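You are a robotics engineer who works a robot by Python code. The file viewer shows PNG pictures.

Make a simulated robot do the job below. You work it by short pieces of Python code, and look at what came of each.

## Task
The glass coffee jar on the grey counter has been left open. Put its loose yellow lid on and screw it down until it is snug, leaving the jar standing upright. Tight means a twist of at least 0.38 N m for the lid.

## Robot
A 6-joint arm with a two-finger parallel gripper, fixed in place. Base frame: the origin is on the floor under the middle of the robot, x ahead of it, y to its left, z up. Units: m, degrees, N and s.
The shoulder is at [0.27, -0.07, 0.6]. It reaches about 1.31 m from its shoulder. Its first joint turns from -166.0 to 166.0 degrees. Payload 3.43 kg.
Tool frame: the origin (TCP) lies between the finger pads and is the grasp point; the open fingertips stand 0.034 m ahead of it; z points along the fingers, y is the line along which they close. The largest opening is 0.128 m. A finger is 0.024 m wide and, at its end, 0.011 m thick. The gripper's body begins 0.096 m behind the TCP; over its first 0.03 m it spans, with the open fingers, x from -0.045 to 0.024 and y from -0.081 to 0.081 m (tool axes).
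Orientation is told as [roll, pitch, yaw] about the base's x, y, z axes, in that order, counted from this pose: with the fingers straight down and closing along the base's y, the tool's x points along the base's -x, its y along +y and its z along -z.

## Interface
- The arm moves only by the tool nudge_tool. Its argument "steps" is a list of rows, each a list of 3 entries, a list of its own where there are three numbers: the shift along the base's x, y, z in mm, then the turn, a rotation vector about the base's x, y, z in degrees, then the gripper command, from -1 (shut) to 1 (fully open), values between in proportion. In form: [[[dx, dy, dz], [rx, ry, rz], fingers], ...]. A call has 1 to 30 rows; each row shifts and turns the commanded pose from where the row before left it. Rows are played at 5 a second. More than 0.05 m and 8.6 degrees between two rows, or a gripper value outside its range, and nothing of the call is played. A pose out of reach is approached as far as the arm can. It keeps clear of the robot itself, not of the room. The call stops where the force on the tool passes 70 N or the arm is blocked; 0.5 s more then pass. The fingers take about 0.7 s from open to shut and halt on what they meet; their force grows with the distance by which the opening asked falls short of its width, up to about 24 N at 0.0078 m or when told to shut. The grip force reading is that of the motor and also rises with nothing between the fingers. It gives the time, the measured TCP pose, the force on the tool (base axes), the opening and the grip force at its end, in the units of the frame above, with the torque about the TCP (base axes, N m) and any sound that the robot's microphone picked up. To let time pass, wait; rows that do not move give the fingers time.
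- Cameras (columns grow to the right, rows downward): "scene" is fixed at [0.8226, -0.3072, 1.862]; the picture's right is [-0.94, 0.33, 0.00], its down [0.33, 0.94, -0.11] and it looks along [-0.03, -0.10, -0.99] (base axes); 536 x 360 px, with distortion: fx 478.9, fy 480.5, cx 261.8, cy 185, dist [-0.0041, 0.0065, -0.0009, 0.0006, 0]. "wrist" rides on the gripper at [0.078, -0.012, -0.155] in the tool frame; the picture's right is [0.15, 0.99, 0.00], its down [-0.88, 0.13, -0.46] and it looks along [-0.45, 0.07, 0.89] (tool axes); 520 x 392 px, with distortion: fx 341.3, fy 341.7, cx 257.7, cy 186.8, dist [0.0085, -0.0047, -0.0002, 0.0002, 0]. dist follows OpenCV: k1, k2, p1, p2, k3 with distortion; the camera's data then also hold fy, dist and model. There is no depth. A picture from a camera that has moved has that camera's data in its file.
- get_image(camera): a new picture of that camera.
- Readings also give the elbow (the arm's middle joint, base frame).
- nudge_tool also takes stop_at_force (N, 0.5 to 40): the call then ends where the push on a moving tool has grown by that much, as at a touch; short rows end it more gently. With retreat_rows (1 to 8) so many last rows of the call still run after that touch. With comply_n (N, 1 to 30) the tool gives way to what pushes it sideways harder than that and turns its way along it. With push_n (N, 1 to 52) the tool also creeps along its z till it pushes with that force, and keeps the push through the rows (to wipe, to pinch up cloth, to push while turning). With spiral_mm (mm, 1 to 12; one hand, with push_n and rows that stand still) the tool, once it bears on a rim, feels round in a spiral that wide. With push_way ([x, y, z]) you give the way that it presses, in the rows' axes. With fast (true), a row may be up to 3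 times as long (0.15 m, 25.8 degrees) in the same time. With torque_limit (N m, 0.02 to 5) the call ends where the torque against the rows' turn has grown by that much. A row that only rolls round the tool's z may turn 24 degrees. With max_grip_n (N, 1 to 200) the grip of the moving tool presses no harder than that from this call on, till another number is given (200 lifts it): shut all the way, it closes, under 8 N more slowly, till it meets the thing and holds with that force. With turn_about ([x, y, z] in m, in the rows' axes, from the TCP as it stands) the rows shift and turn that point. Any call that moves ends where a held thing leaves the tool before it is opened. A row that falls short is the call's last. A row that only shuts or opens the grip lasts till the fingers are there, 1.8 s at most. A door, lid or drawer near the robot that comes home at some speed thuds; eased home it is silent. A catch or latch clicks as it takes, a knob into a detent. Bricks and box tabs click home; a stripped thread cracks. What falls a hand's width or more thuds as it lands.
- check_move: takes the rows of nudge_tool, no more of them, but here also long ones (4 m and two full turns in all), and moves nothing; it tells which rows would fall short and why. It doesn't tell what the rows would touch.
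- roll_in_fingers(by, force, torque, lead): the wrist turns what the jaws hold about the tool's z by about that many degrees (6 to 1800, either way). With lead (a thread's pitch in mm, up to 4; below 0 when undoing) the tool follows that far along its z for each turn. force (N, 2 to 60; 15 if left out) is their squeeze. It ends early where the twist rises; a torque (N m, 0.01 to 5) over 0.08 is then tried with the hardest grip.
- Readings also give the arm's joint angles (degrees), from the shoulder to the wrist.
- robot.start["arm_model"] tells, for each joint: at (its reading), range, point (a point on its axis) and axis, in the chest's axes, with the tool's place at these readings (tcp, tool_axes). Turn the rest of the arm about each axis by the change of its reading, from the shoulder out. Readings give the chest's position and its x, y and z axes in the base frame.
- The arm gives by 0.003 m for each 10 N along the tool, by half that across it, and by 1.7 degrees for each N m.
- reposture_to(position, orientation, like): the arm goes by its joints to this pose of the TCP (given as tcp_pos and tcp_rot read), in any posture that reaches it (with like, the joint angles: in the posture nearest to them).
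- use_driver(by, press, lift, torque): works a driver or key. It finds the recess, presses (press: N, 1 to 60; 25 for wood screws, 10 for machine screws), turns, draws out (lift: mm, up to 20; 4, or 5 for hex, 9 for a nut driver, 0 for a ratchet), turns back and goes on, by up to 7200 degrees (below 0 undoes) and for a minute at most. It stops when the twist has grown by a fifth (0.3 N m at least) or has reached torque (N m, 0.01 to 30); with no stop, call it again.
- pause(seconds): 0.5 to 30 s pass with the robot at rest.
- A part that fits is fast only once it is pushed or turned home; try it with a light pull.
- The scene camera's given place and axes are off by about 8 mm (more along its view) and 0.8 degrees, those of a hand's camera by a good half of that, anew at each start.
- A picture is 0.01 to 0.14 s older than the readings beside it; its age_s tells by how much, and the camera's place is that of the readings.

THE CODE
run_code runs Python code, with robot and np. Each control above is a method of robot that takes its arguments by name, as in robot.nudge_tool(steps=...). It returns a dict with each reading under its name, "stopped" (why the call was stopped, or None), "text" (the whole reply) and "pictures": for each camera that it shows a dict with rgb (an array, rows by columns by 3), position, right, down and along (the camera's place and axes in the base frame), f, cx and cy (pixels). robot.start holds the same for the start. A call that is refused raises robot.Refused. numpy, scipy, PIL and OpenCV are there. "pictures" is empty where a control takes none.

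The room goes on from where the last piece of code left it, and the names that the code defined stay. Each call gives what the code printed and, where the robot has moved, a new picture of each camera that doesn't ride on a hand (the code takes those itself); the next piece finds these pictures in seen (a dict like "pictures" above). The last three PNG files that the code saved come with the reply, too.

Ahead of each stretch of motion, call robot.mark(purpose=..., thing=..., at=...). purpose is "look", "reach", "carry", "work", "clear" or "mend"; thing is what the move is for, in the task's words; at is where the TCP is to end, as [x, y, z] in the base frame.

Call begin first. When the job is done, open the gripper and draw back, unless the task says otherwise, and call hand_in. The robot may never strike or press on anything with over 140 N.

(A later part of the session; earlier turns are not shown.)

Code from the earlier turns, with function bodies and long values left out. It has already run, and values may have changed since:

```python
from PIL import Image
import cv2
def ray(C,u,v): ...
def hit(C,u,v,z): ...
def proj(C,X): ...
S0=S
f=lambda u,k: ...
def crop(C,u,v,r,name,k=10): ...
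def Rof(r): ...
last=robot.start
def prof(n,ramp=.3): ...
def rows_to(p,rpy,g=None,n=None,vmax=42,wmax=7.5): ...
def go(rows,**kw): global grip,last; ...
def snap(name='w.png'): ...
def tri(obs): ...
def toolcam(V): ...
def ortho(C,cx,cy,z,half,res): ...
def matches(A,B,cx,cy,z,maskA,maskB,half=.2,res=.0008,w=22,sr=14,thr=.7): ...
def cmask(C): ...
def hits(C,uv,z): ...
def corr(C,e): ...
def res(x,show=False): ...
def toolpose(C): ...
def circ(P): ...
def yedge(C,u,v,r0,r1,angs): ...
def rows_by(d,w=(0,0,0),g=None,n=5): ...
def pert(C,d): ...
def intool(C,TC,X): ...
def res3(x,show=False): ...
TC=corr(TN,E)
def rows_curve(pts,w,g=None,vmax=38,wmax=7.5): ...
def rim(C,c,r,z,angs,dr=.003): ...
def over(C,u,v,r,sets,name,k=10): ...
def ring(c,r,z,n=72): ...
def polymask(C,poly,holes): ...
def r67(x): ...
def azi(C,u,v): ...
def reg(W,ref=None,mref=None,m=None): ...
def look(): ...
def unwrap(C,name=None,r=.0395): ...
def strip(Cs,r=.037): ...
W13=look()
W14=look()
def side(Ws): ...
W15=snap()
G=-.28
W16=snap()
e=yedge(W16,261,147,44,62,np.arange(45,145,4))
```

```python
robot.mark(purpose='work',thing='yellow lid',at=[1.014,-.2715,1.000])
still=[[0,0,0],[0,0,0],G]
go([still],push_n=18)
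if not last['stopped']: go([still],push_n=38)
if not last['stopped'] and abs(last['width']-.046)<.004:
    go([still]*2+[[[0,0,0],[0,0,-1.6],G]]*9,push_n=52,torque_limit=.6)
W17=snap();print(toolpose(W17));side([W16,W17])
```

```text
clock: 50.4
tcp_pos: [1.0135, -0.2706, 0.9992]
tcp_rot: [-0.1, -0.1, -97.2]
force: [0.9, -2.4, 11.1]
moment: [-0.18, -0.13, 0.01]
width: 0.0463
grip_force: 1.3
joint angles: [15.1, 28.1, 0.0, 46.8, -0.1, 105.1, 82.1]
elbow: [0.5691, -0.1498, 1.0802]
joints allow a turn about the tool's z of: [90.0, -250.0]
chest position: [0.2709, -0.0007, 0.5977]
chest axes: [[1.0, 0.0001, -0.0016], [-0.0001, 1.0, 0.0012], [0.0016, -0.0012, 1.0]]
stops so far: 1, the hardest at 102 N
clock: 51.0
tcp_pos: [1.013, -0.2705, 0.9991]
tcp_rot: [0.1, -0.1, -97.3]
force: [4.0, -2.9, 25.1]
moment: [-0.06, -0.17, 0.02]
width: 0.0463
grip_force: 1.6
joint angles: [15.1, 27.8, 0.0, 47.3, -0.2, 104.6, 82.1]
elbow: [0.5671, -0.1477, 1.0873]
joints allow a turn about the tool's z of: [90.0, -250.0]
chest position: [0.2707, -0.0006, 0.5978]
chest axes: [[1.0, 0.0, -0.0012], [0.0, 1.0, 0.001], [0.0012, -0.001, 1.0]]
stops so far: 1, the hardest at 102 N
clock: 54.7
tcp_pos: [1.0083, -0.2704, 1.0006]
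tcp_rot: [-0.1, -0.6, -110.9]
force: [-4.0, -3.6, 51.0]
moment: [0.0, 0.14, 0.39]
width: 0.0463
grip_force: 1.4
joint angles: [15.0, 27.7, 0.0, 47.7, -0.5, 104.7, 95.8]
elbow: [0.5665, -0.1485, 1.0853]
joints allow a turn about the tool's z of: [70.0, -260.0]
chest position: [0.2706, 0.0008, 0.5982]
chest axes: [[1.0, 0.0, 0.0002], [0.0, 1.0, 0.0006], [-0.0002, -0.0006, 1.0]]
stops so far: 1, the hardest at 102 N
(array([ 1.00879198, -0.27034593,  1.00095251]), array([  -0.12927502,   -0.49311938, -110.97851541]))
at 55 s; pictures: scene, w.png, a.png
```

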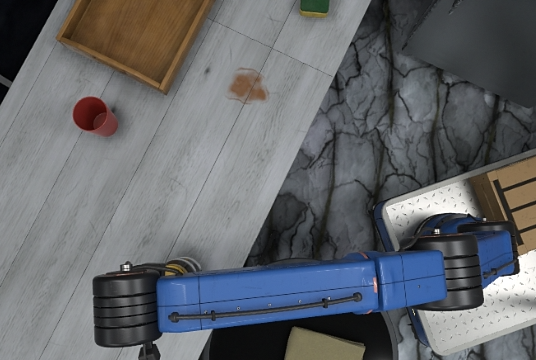

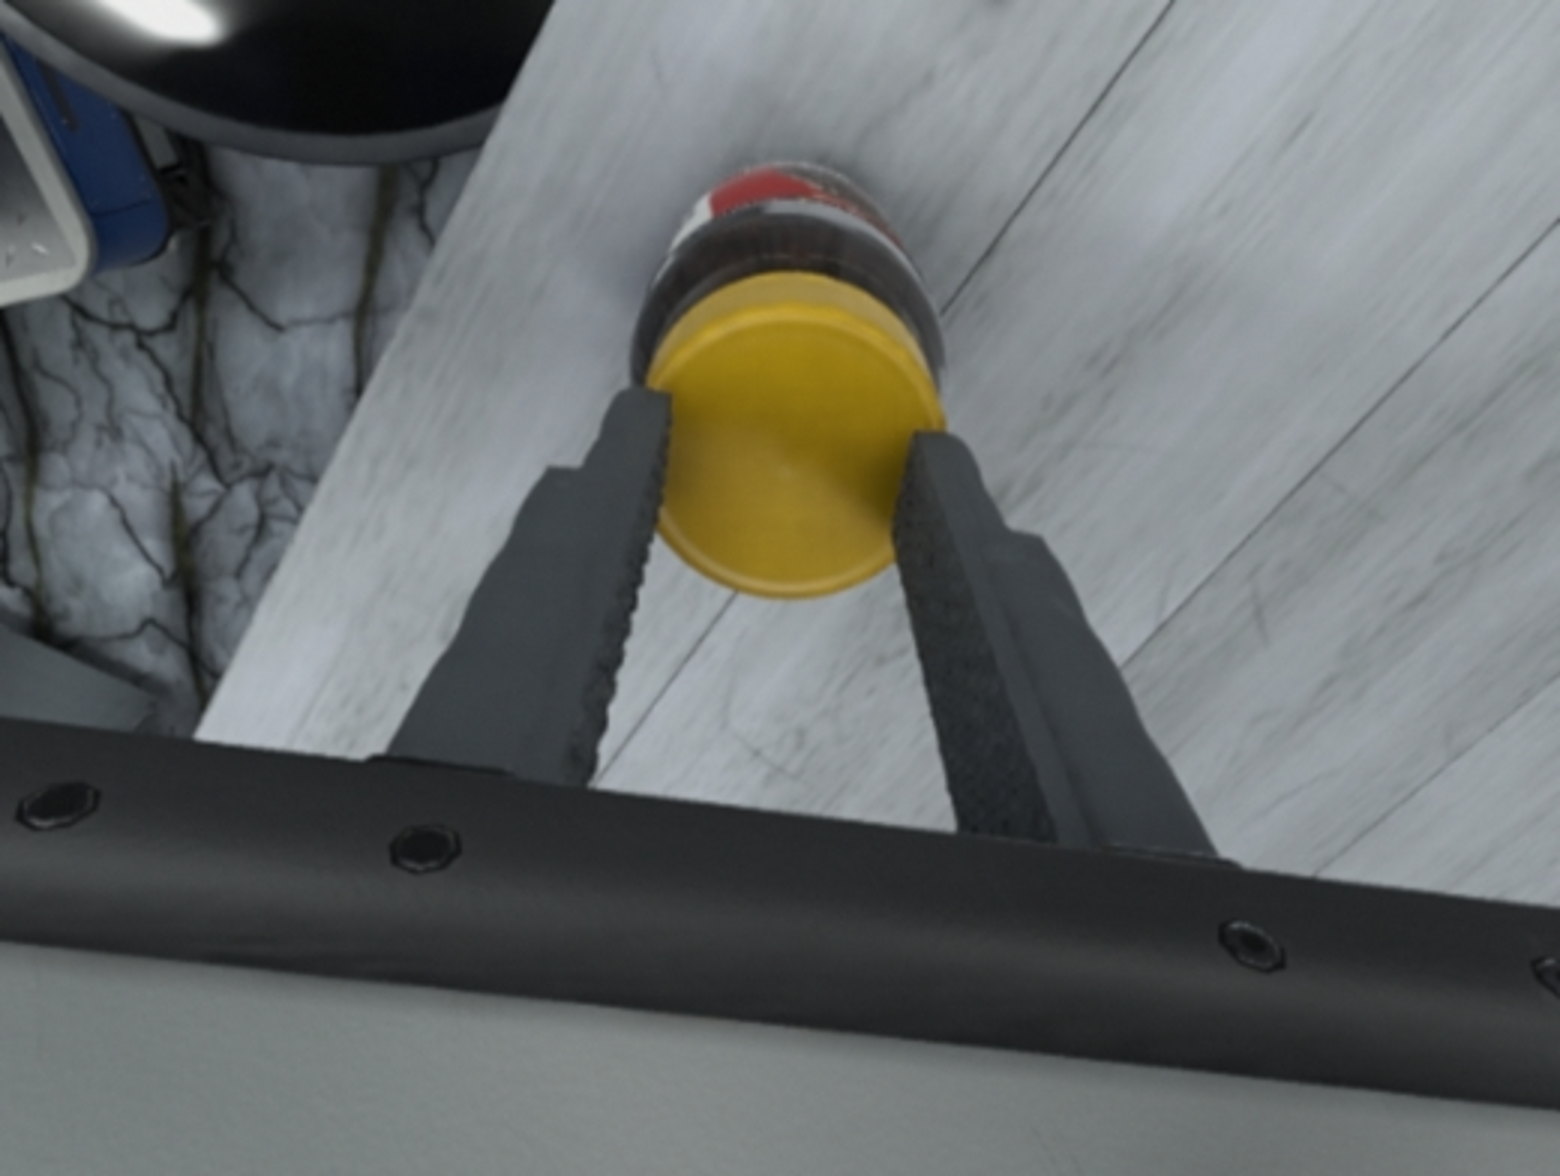

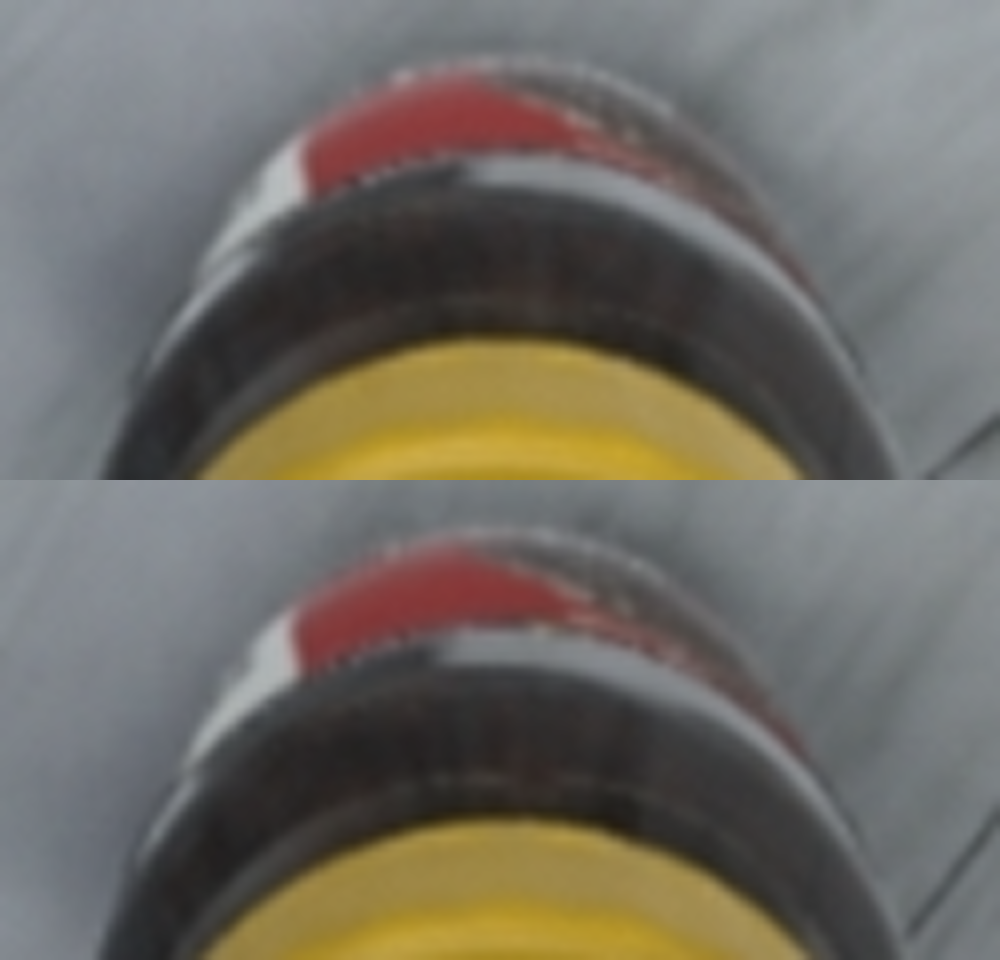

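```python
r=robot.get_image(camera='wrist');print({k:v for k,v in r.items() if k!='pictures'})
for i in range(3):
    last=robot.pause(seconds=.5);print(last['clock'],last['moment'],last['force'],last.get('mean force'),last['tcp_rot'],last['tcp_pos'])
print(last['text'])
```

```text
{'stopped': None, 'text': 'taken', 'taken': ''}
55.2 [0.04, 0.13, 0.28] [-4.1, -2.4, 52.1] [-3.03, -3.48, 51.8] [-0.2, -0.5, -111.0] [1.0084, -0.2704, 1.0006]
55.7 [-0.01, 0.15, 0.25] [-3.5, -2.7, 51.8] [-3.71, -3.05, 51.87] [-0.2, -0.5, -111.0] [1.0084, -0.2704, 1.0006]
56.2 [0.06, 0.15, 0.19] [-5.4, -0.9, 51.2] [-3.55, -2.85, 51.84] [-0.1, -0.3, -111.1] [1.0084, -0.2704, 1.0006]
clock: 56.2
tcp_pos: [1.0084, -0.2704, 1.0006]
tcp_rot: [-0.1, -0.3, -111.1]
force: [-5.4, -0.9, 51.2]
mean force: [-3.55, -2.85, 51.84]
moment: [0.06, 0.15, 0.19]
width: 0.0463
grip_force: 1.8
joint angles: [15.0, 27.7, 0.0, 47.7, -0.5, 104.8, 96.1]
elbow: [0.5682, -0.1489, 1.0845]
chest position: [0.2706, 0.0008, 0.5982]
chest axes: [[1.0, 0.0, 0.0002], [0.0, 1.0, 0.0006], [-0.0002, -0.0006, 1.0]]
stops so far: 1, the hardest at 102 N
at 56 s; pictures: scene
```

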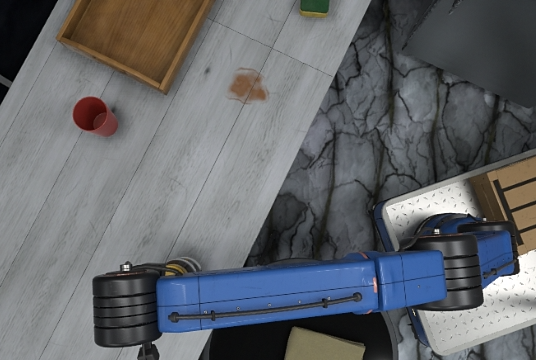

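```python
robot.mark(purpose='work',thing='yellow lid',at=[1.0085,-.2704,1.000])
go([[[0,0,-.4],[0,0,0],G]]*5+[still]*3)
```

```text
clock: 58.0
tcp_pos: [1.008, -0.2702, 1.0005]
tcp_rot: [0.0, -0.4, -111.5]
force: [-2.7, -0.7, 56.6]
mean force: [-2.68, -1.28, 55.91]
moment: [0.06, 0.07, 0.14]
width: 0.0463
grip_force: 1.8
joint angles: [15.0, 27.6, 0.0, 48.0, -0.4, 104.5, 96.2]
elbow: [0.565, -0.1491, 1.0864]
joints allow a turn about the tool's z of: [70.0, -260.0]
chest position: [0.2705, 0.0009, 0.5982]
chest axes: [[1.0, 0.0, 0.0003], [0.0, 1.0, 0.0005], [-0.0003, -0.0005, 1.0]]
stops so far: 1, the hardest at 102 N
at 58 s; pictures: scene
```

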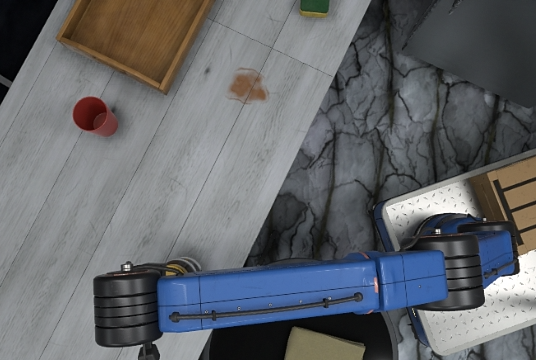

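```python
robot.mark(purpose='work',thing='yellow lid',at=[1.008,-.2703,1.000])
go([[[0,0,-.5],[0,0,0],G]]*5+[[[0,0,0],[0,0,-1.4],G]]*6,torque_limit=.4)
W18=snap();print(toolpose(W18));side([W17,W18])
```

```text
clock: 60.6
tcp_pos: [1.0093, -0.2714, 1.0003]
tcp_rot: [0.2, -0.2, -114.2]
force: [2.3, -1.0, 7.5]
moment: [0.02, -0.05, 0.06]
width: 0.0456
grip_force: 0.0
joint angles: [15.1, 27.4, 0.0, 47.9, -0.2, 104.5, 99.1]
elbow: [0.5636, -0.15, 1.0874]
joints allow a turn about the tool's z of: [70.0, -270.0]
chest position: [0.271, -0.0004, 0.5973]
chest axes: [[1.0, 0.0001, -0.0017], [-0.0001, 1.0, 0.0012], [0.0017, -0.0012, 1.0]]
stops so far: 1, the hardest at 102 N
stopped in row 9: the torque grew by the amount asked; the commanded pose is now the measured one
(array([ 1.00939573, -0.27140075,  1.00128345]), array([ 1.18293839e-01, -5.31878108e-02, -1.14223380e+02]))
at 61 s; pictures: scene, w.png, a.png
```

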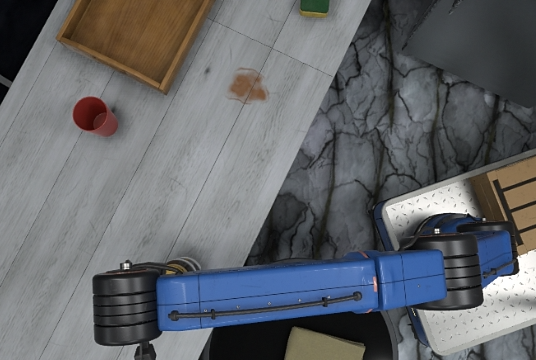

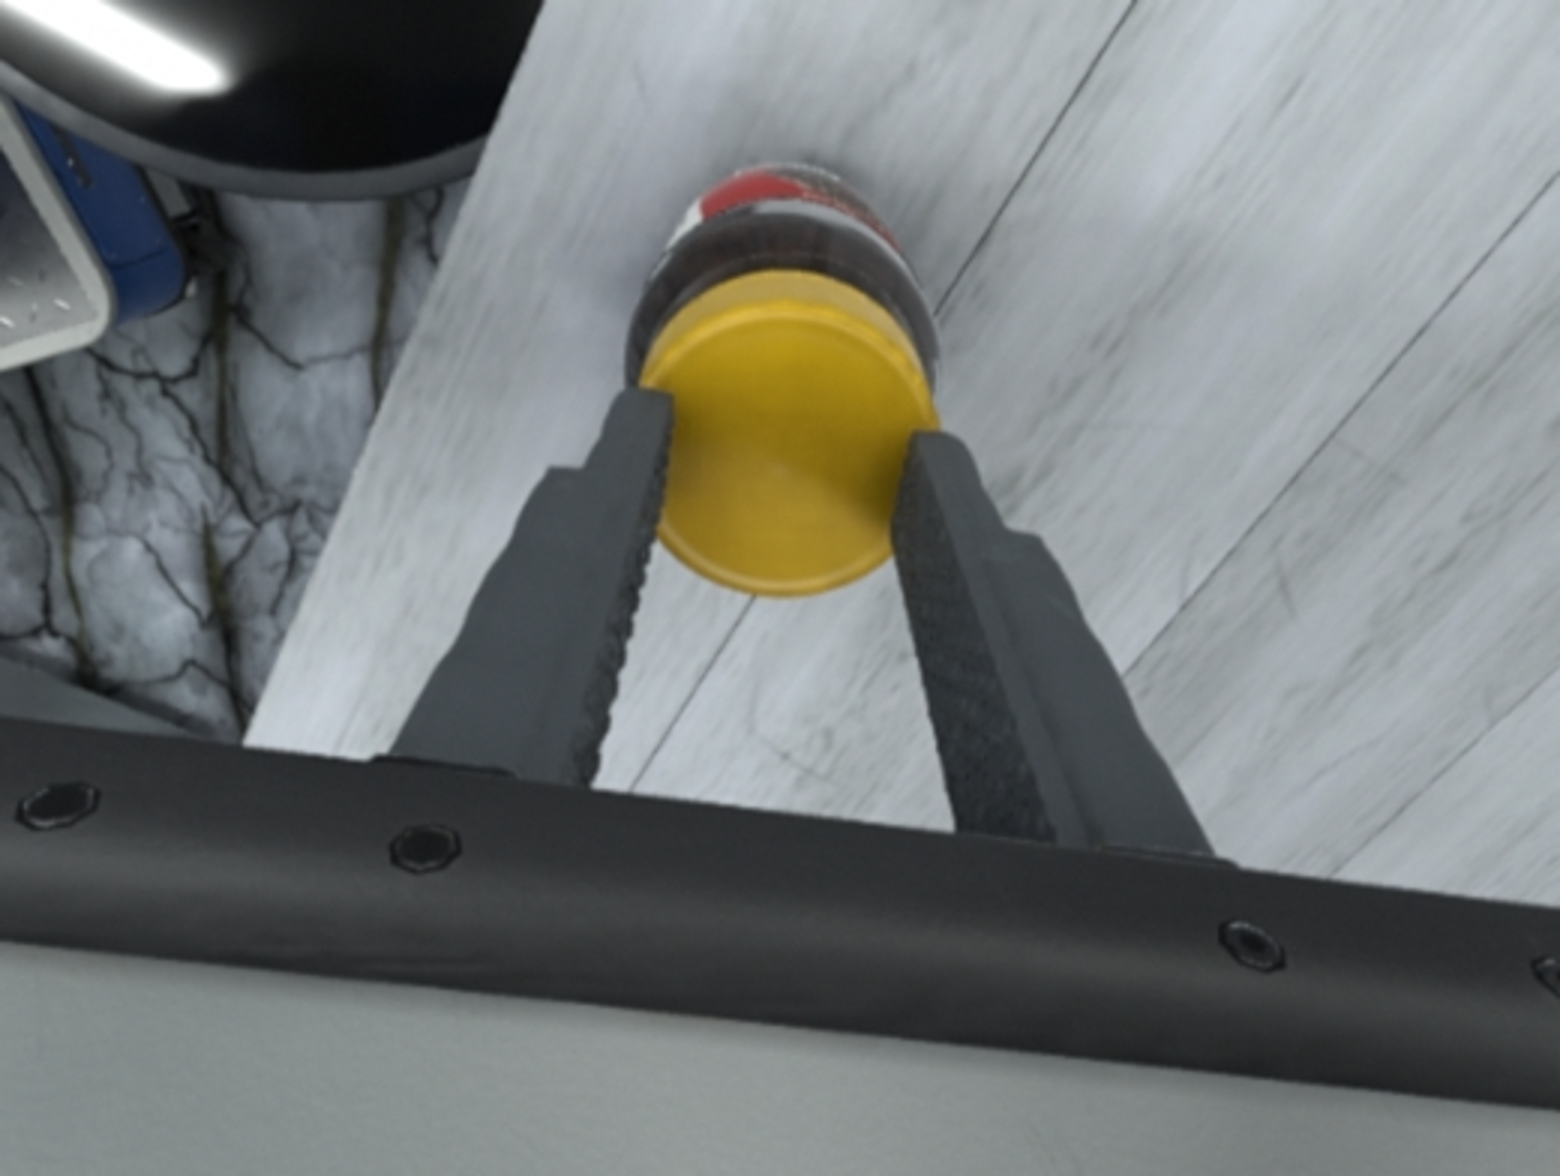

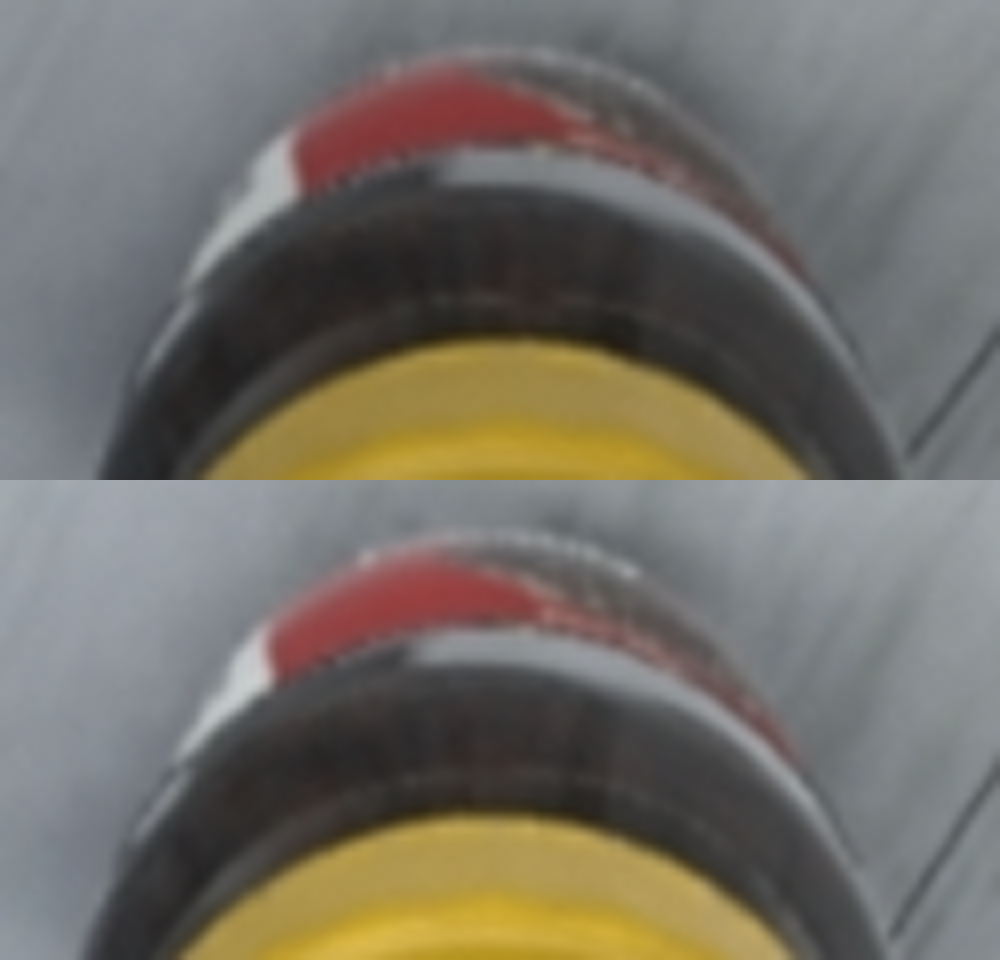

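```python
p0=np.array(last['tcp_pos']);tgt=[0.94,-0.16,1.09]
rows=rows_curve([p0,p0+[0,0,.05],p0+[0,0,.085],tgt],[0,0,0],vmax=28)
for i,r in enumerate(rows): r[2]=float(np.interp(i,[1,len(rows)-2],[G,1]))
robot.mark(purpose='clear',thing='yellow lid',at=tgt)
go(rows);W19=snap()
S1=robot.get_image(camera='scene')['pictures']['scene']
Image.fromarray(np.hstack([cv2.resize(s['rgb'][248:312,143:207],None,fx=11,fy=11,interpolation=cv2.INTER_CUBIC) for s in(S0,S1)])).save('a.png')
```

```text
clock: 62.7
tcp_pos: [0.9404, -0.1596, 1.0893]
tcp_rot: [0.3, -0.2, -114.5]
force: [-0.8, 0.6, 0.8]
moment: [0.01, -0.02, -0.01]
width: 0.1276
grip_force: 0.1
joint angles: [7.4, 19.7, 0.0, 48.9, -0.4, 111.1, 106.9]
elbow: [0.504, -0.1008, 1.1224]
joints allow a turn about the tool's z of: [60.0, -280.0]
chest position: [0.271, -0.0003, 0.5973]
chest axes: [[1.0, -0.0002, -0.0018], [0.0002, 1.0, 0.0009], [0.0018, -0.0009, 1.0]]
stops so far: 1, the hardest at 102 N
at 63 s; pictures: scene, w.png, a.png
```

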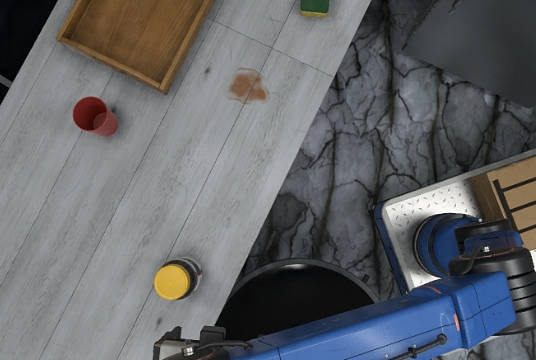

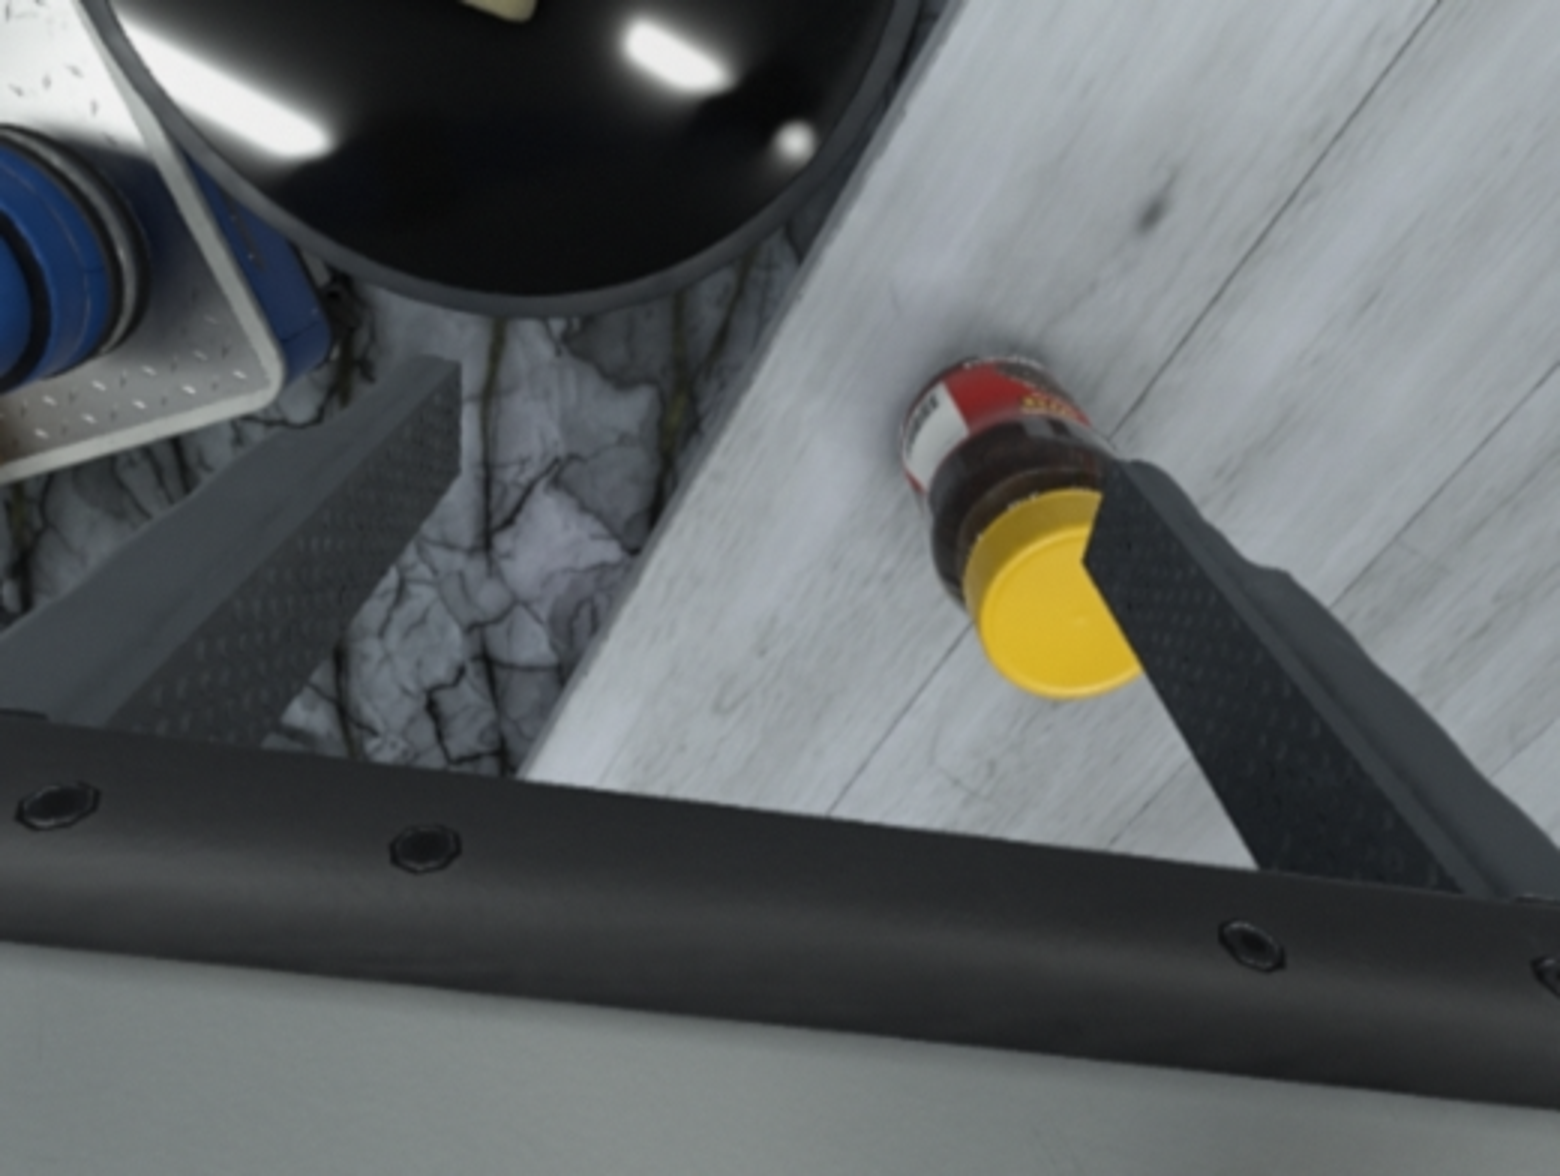

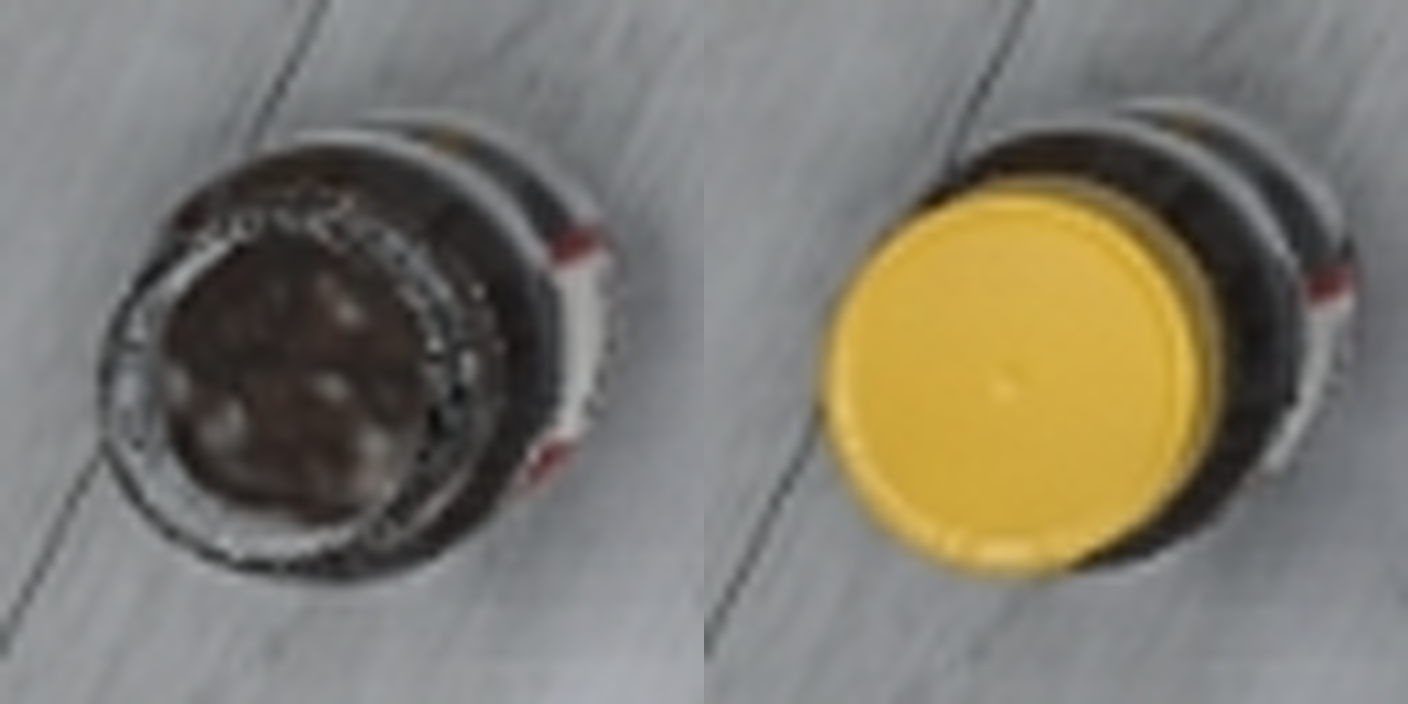

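Request:
hand_in()

```text
Handed in.
```

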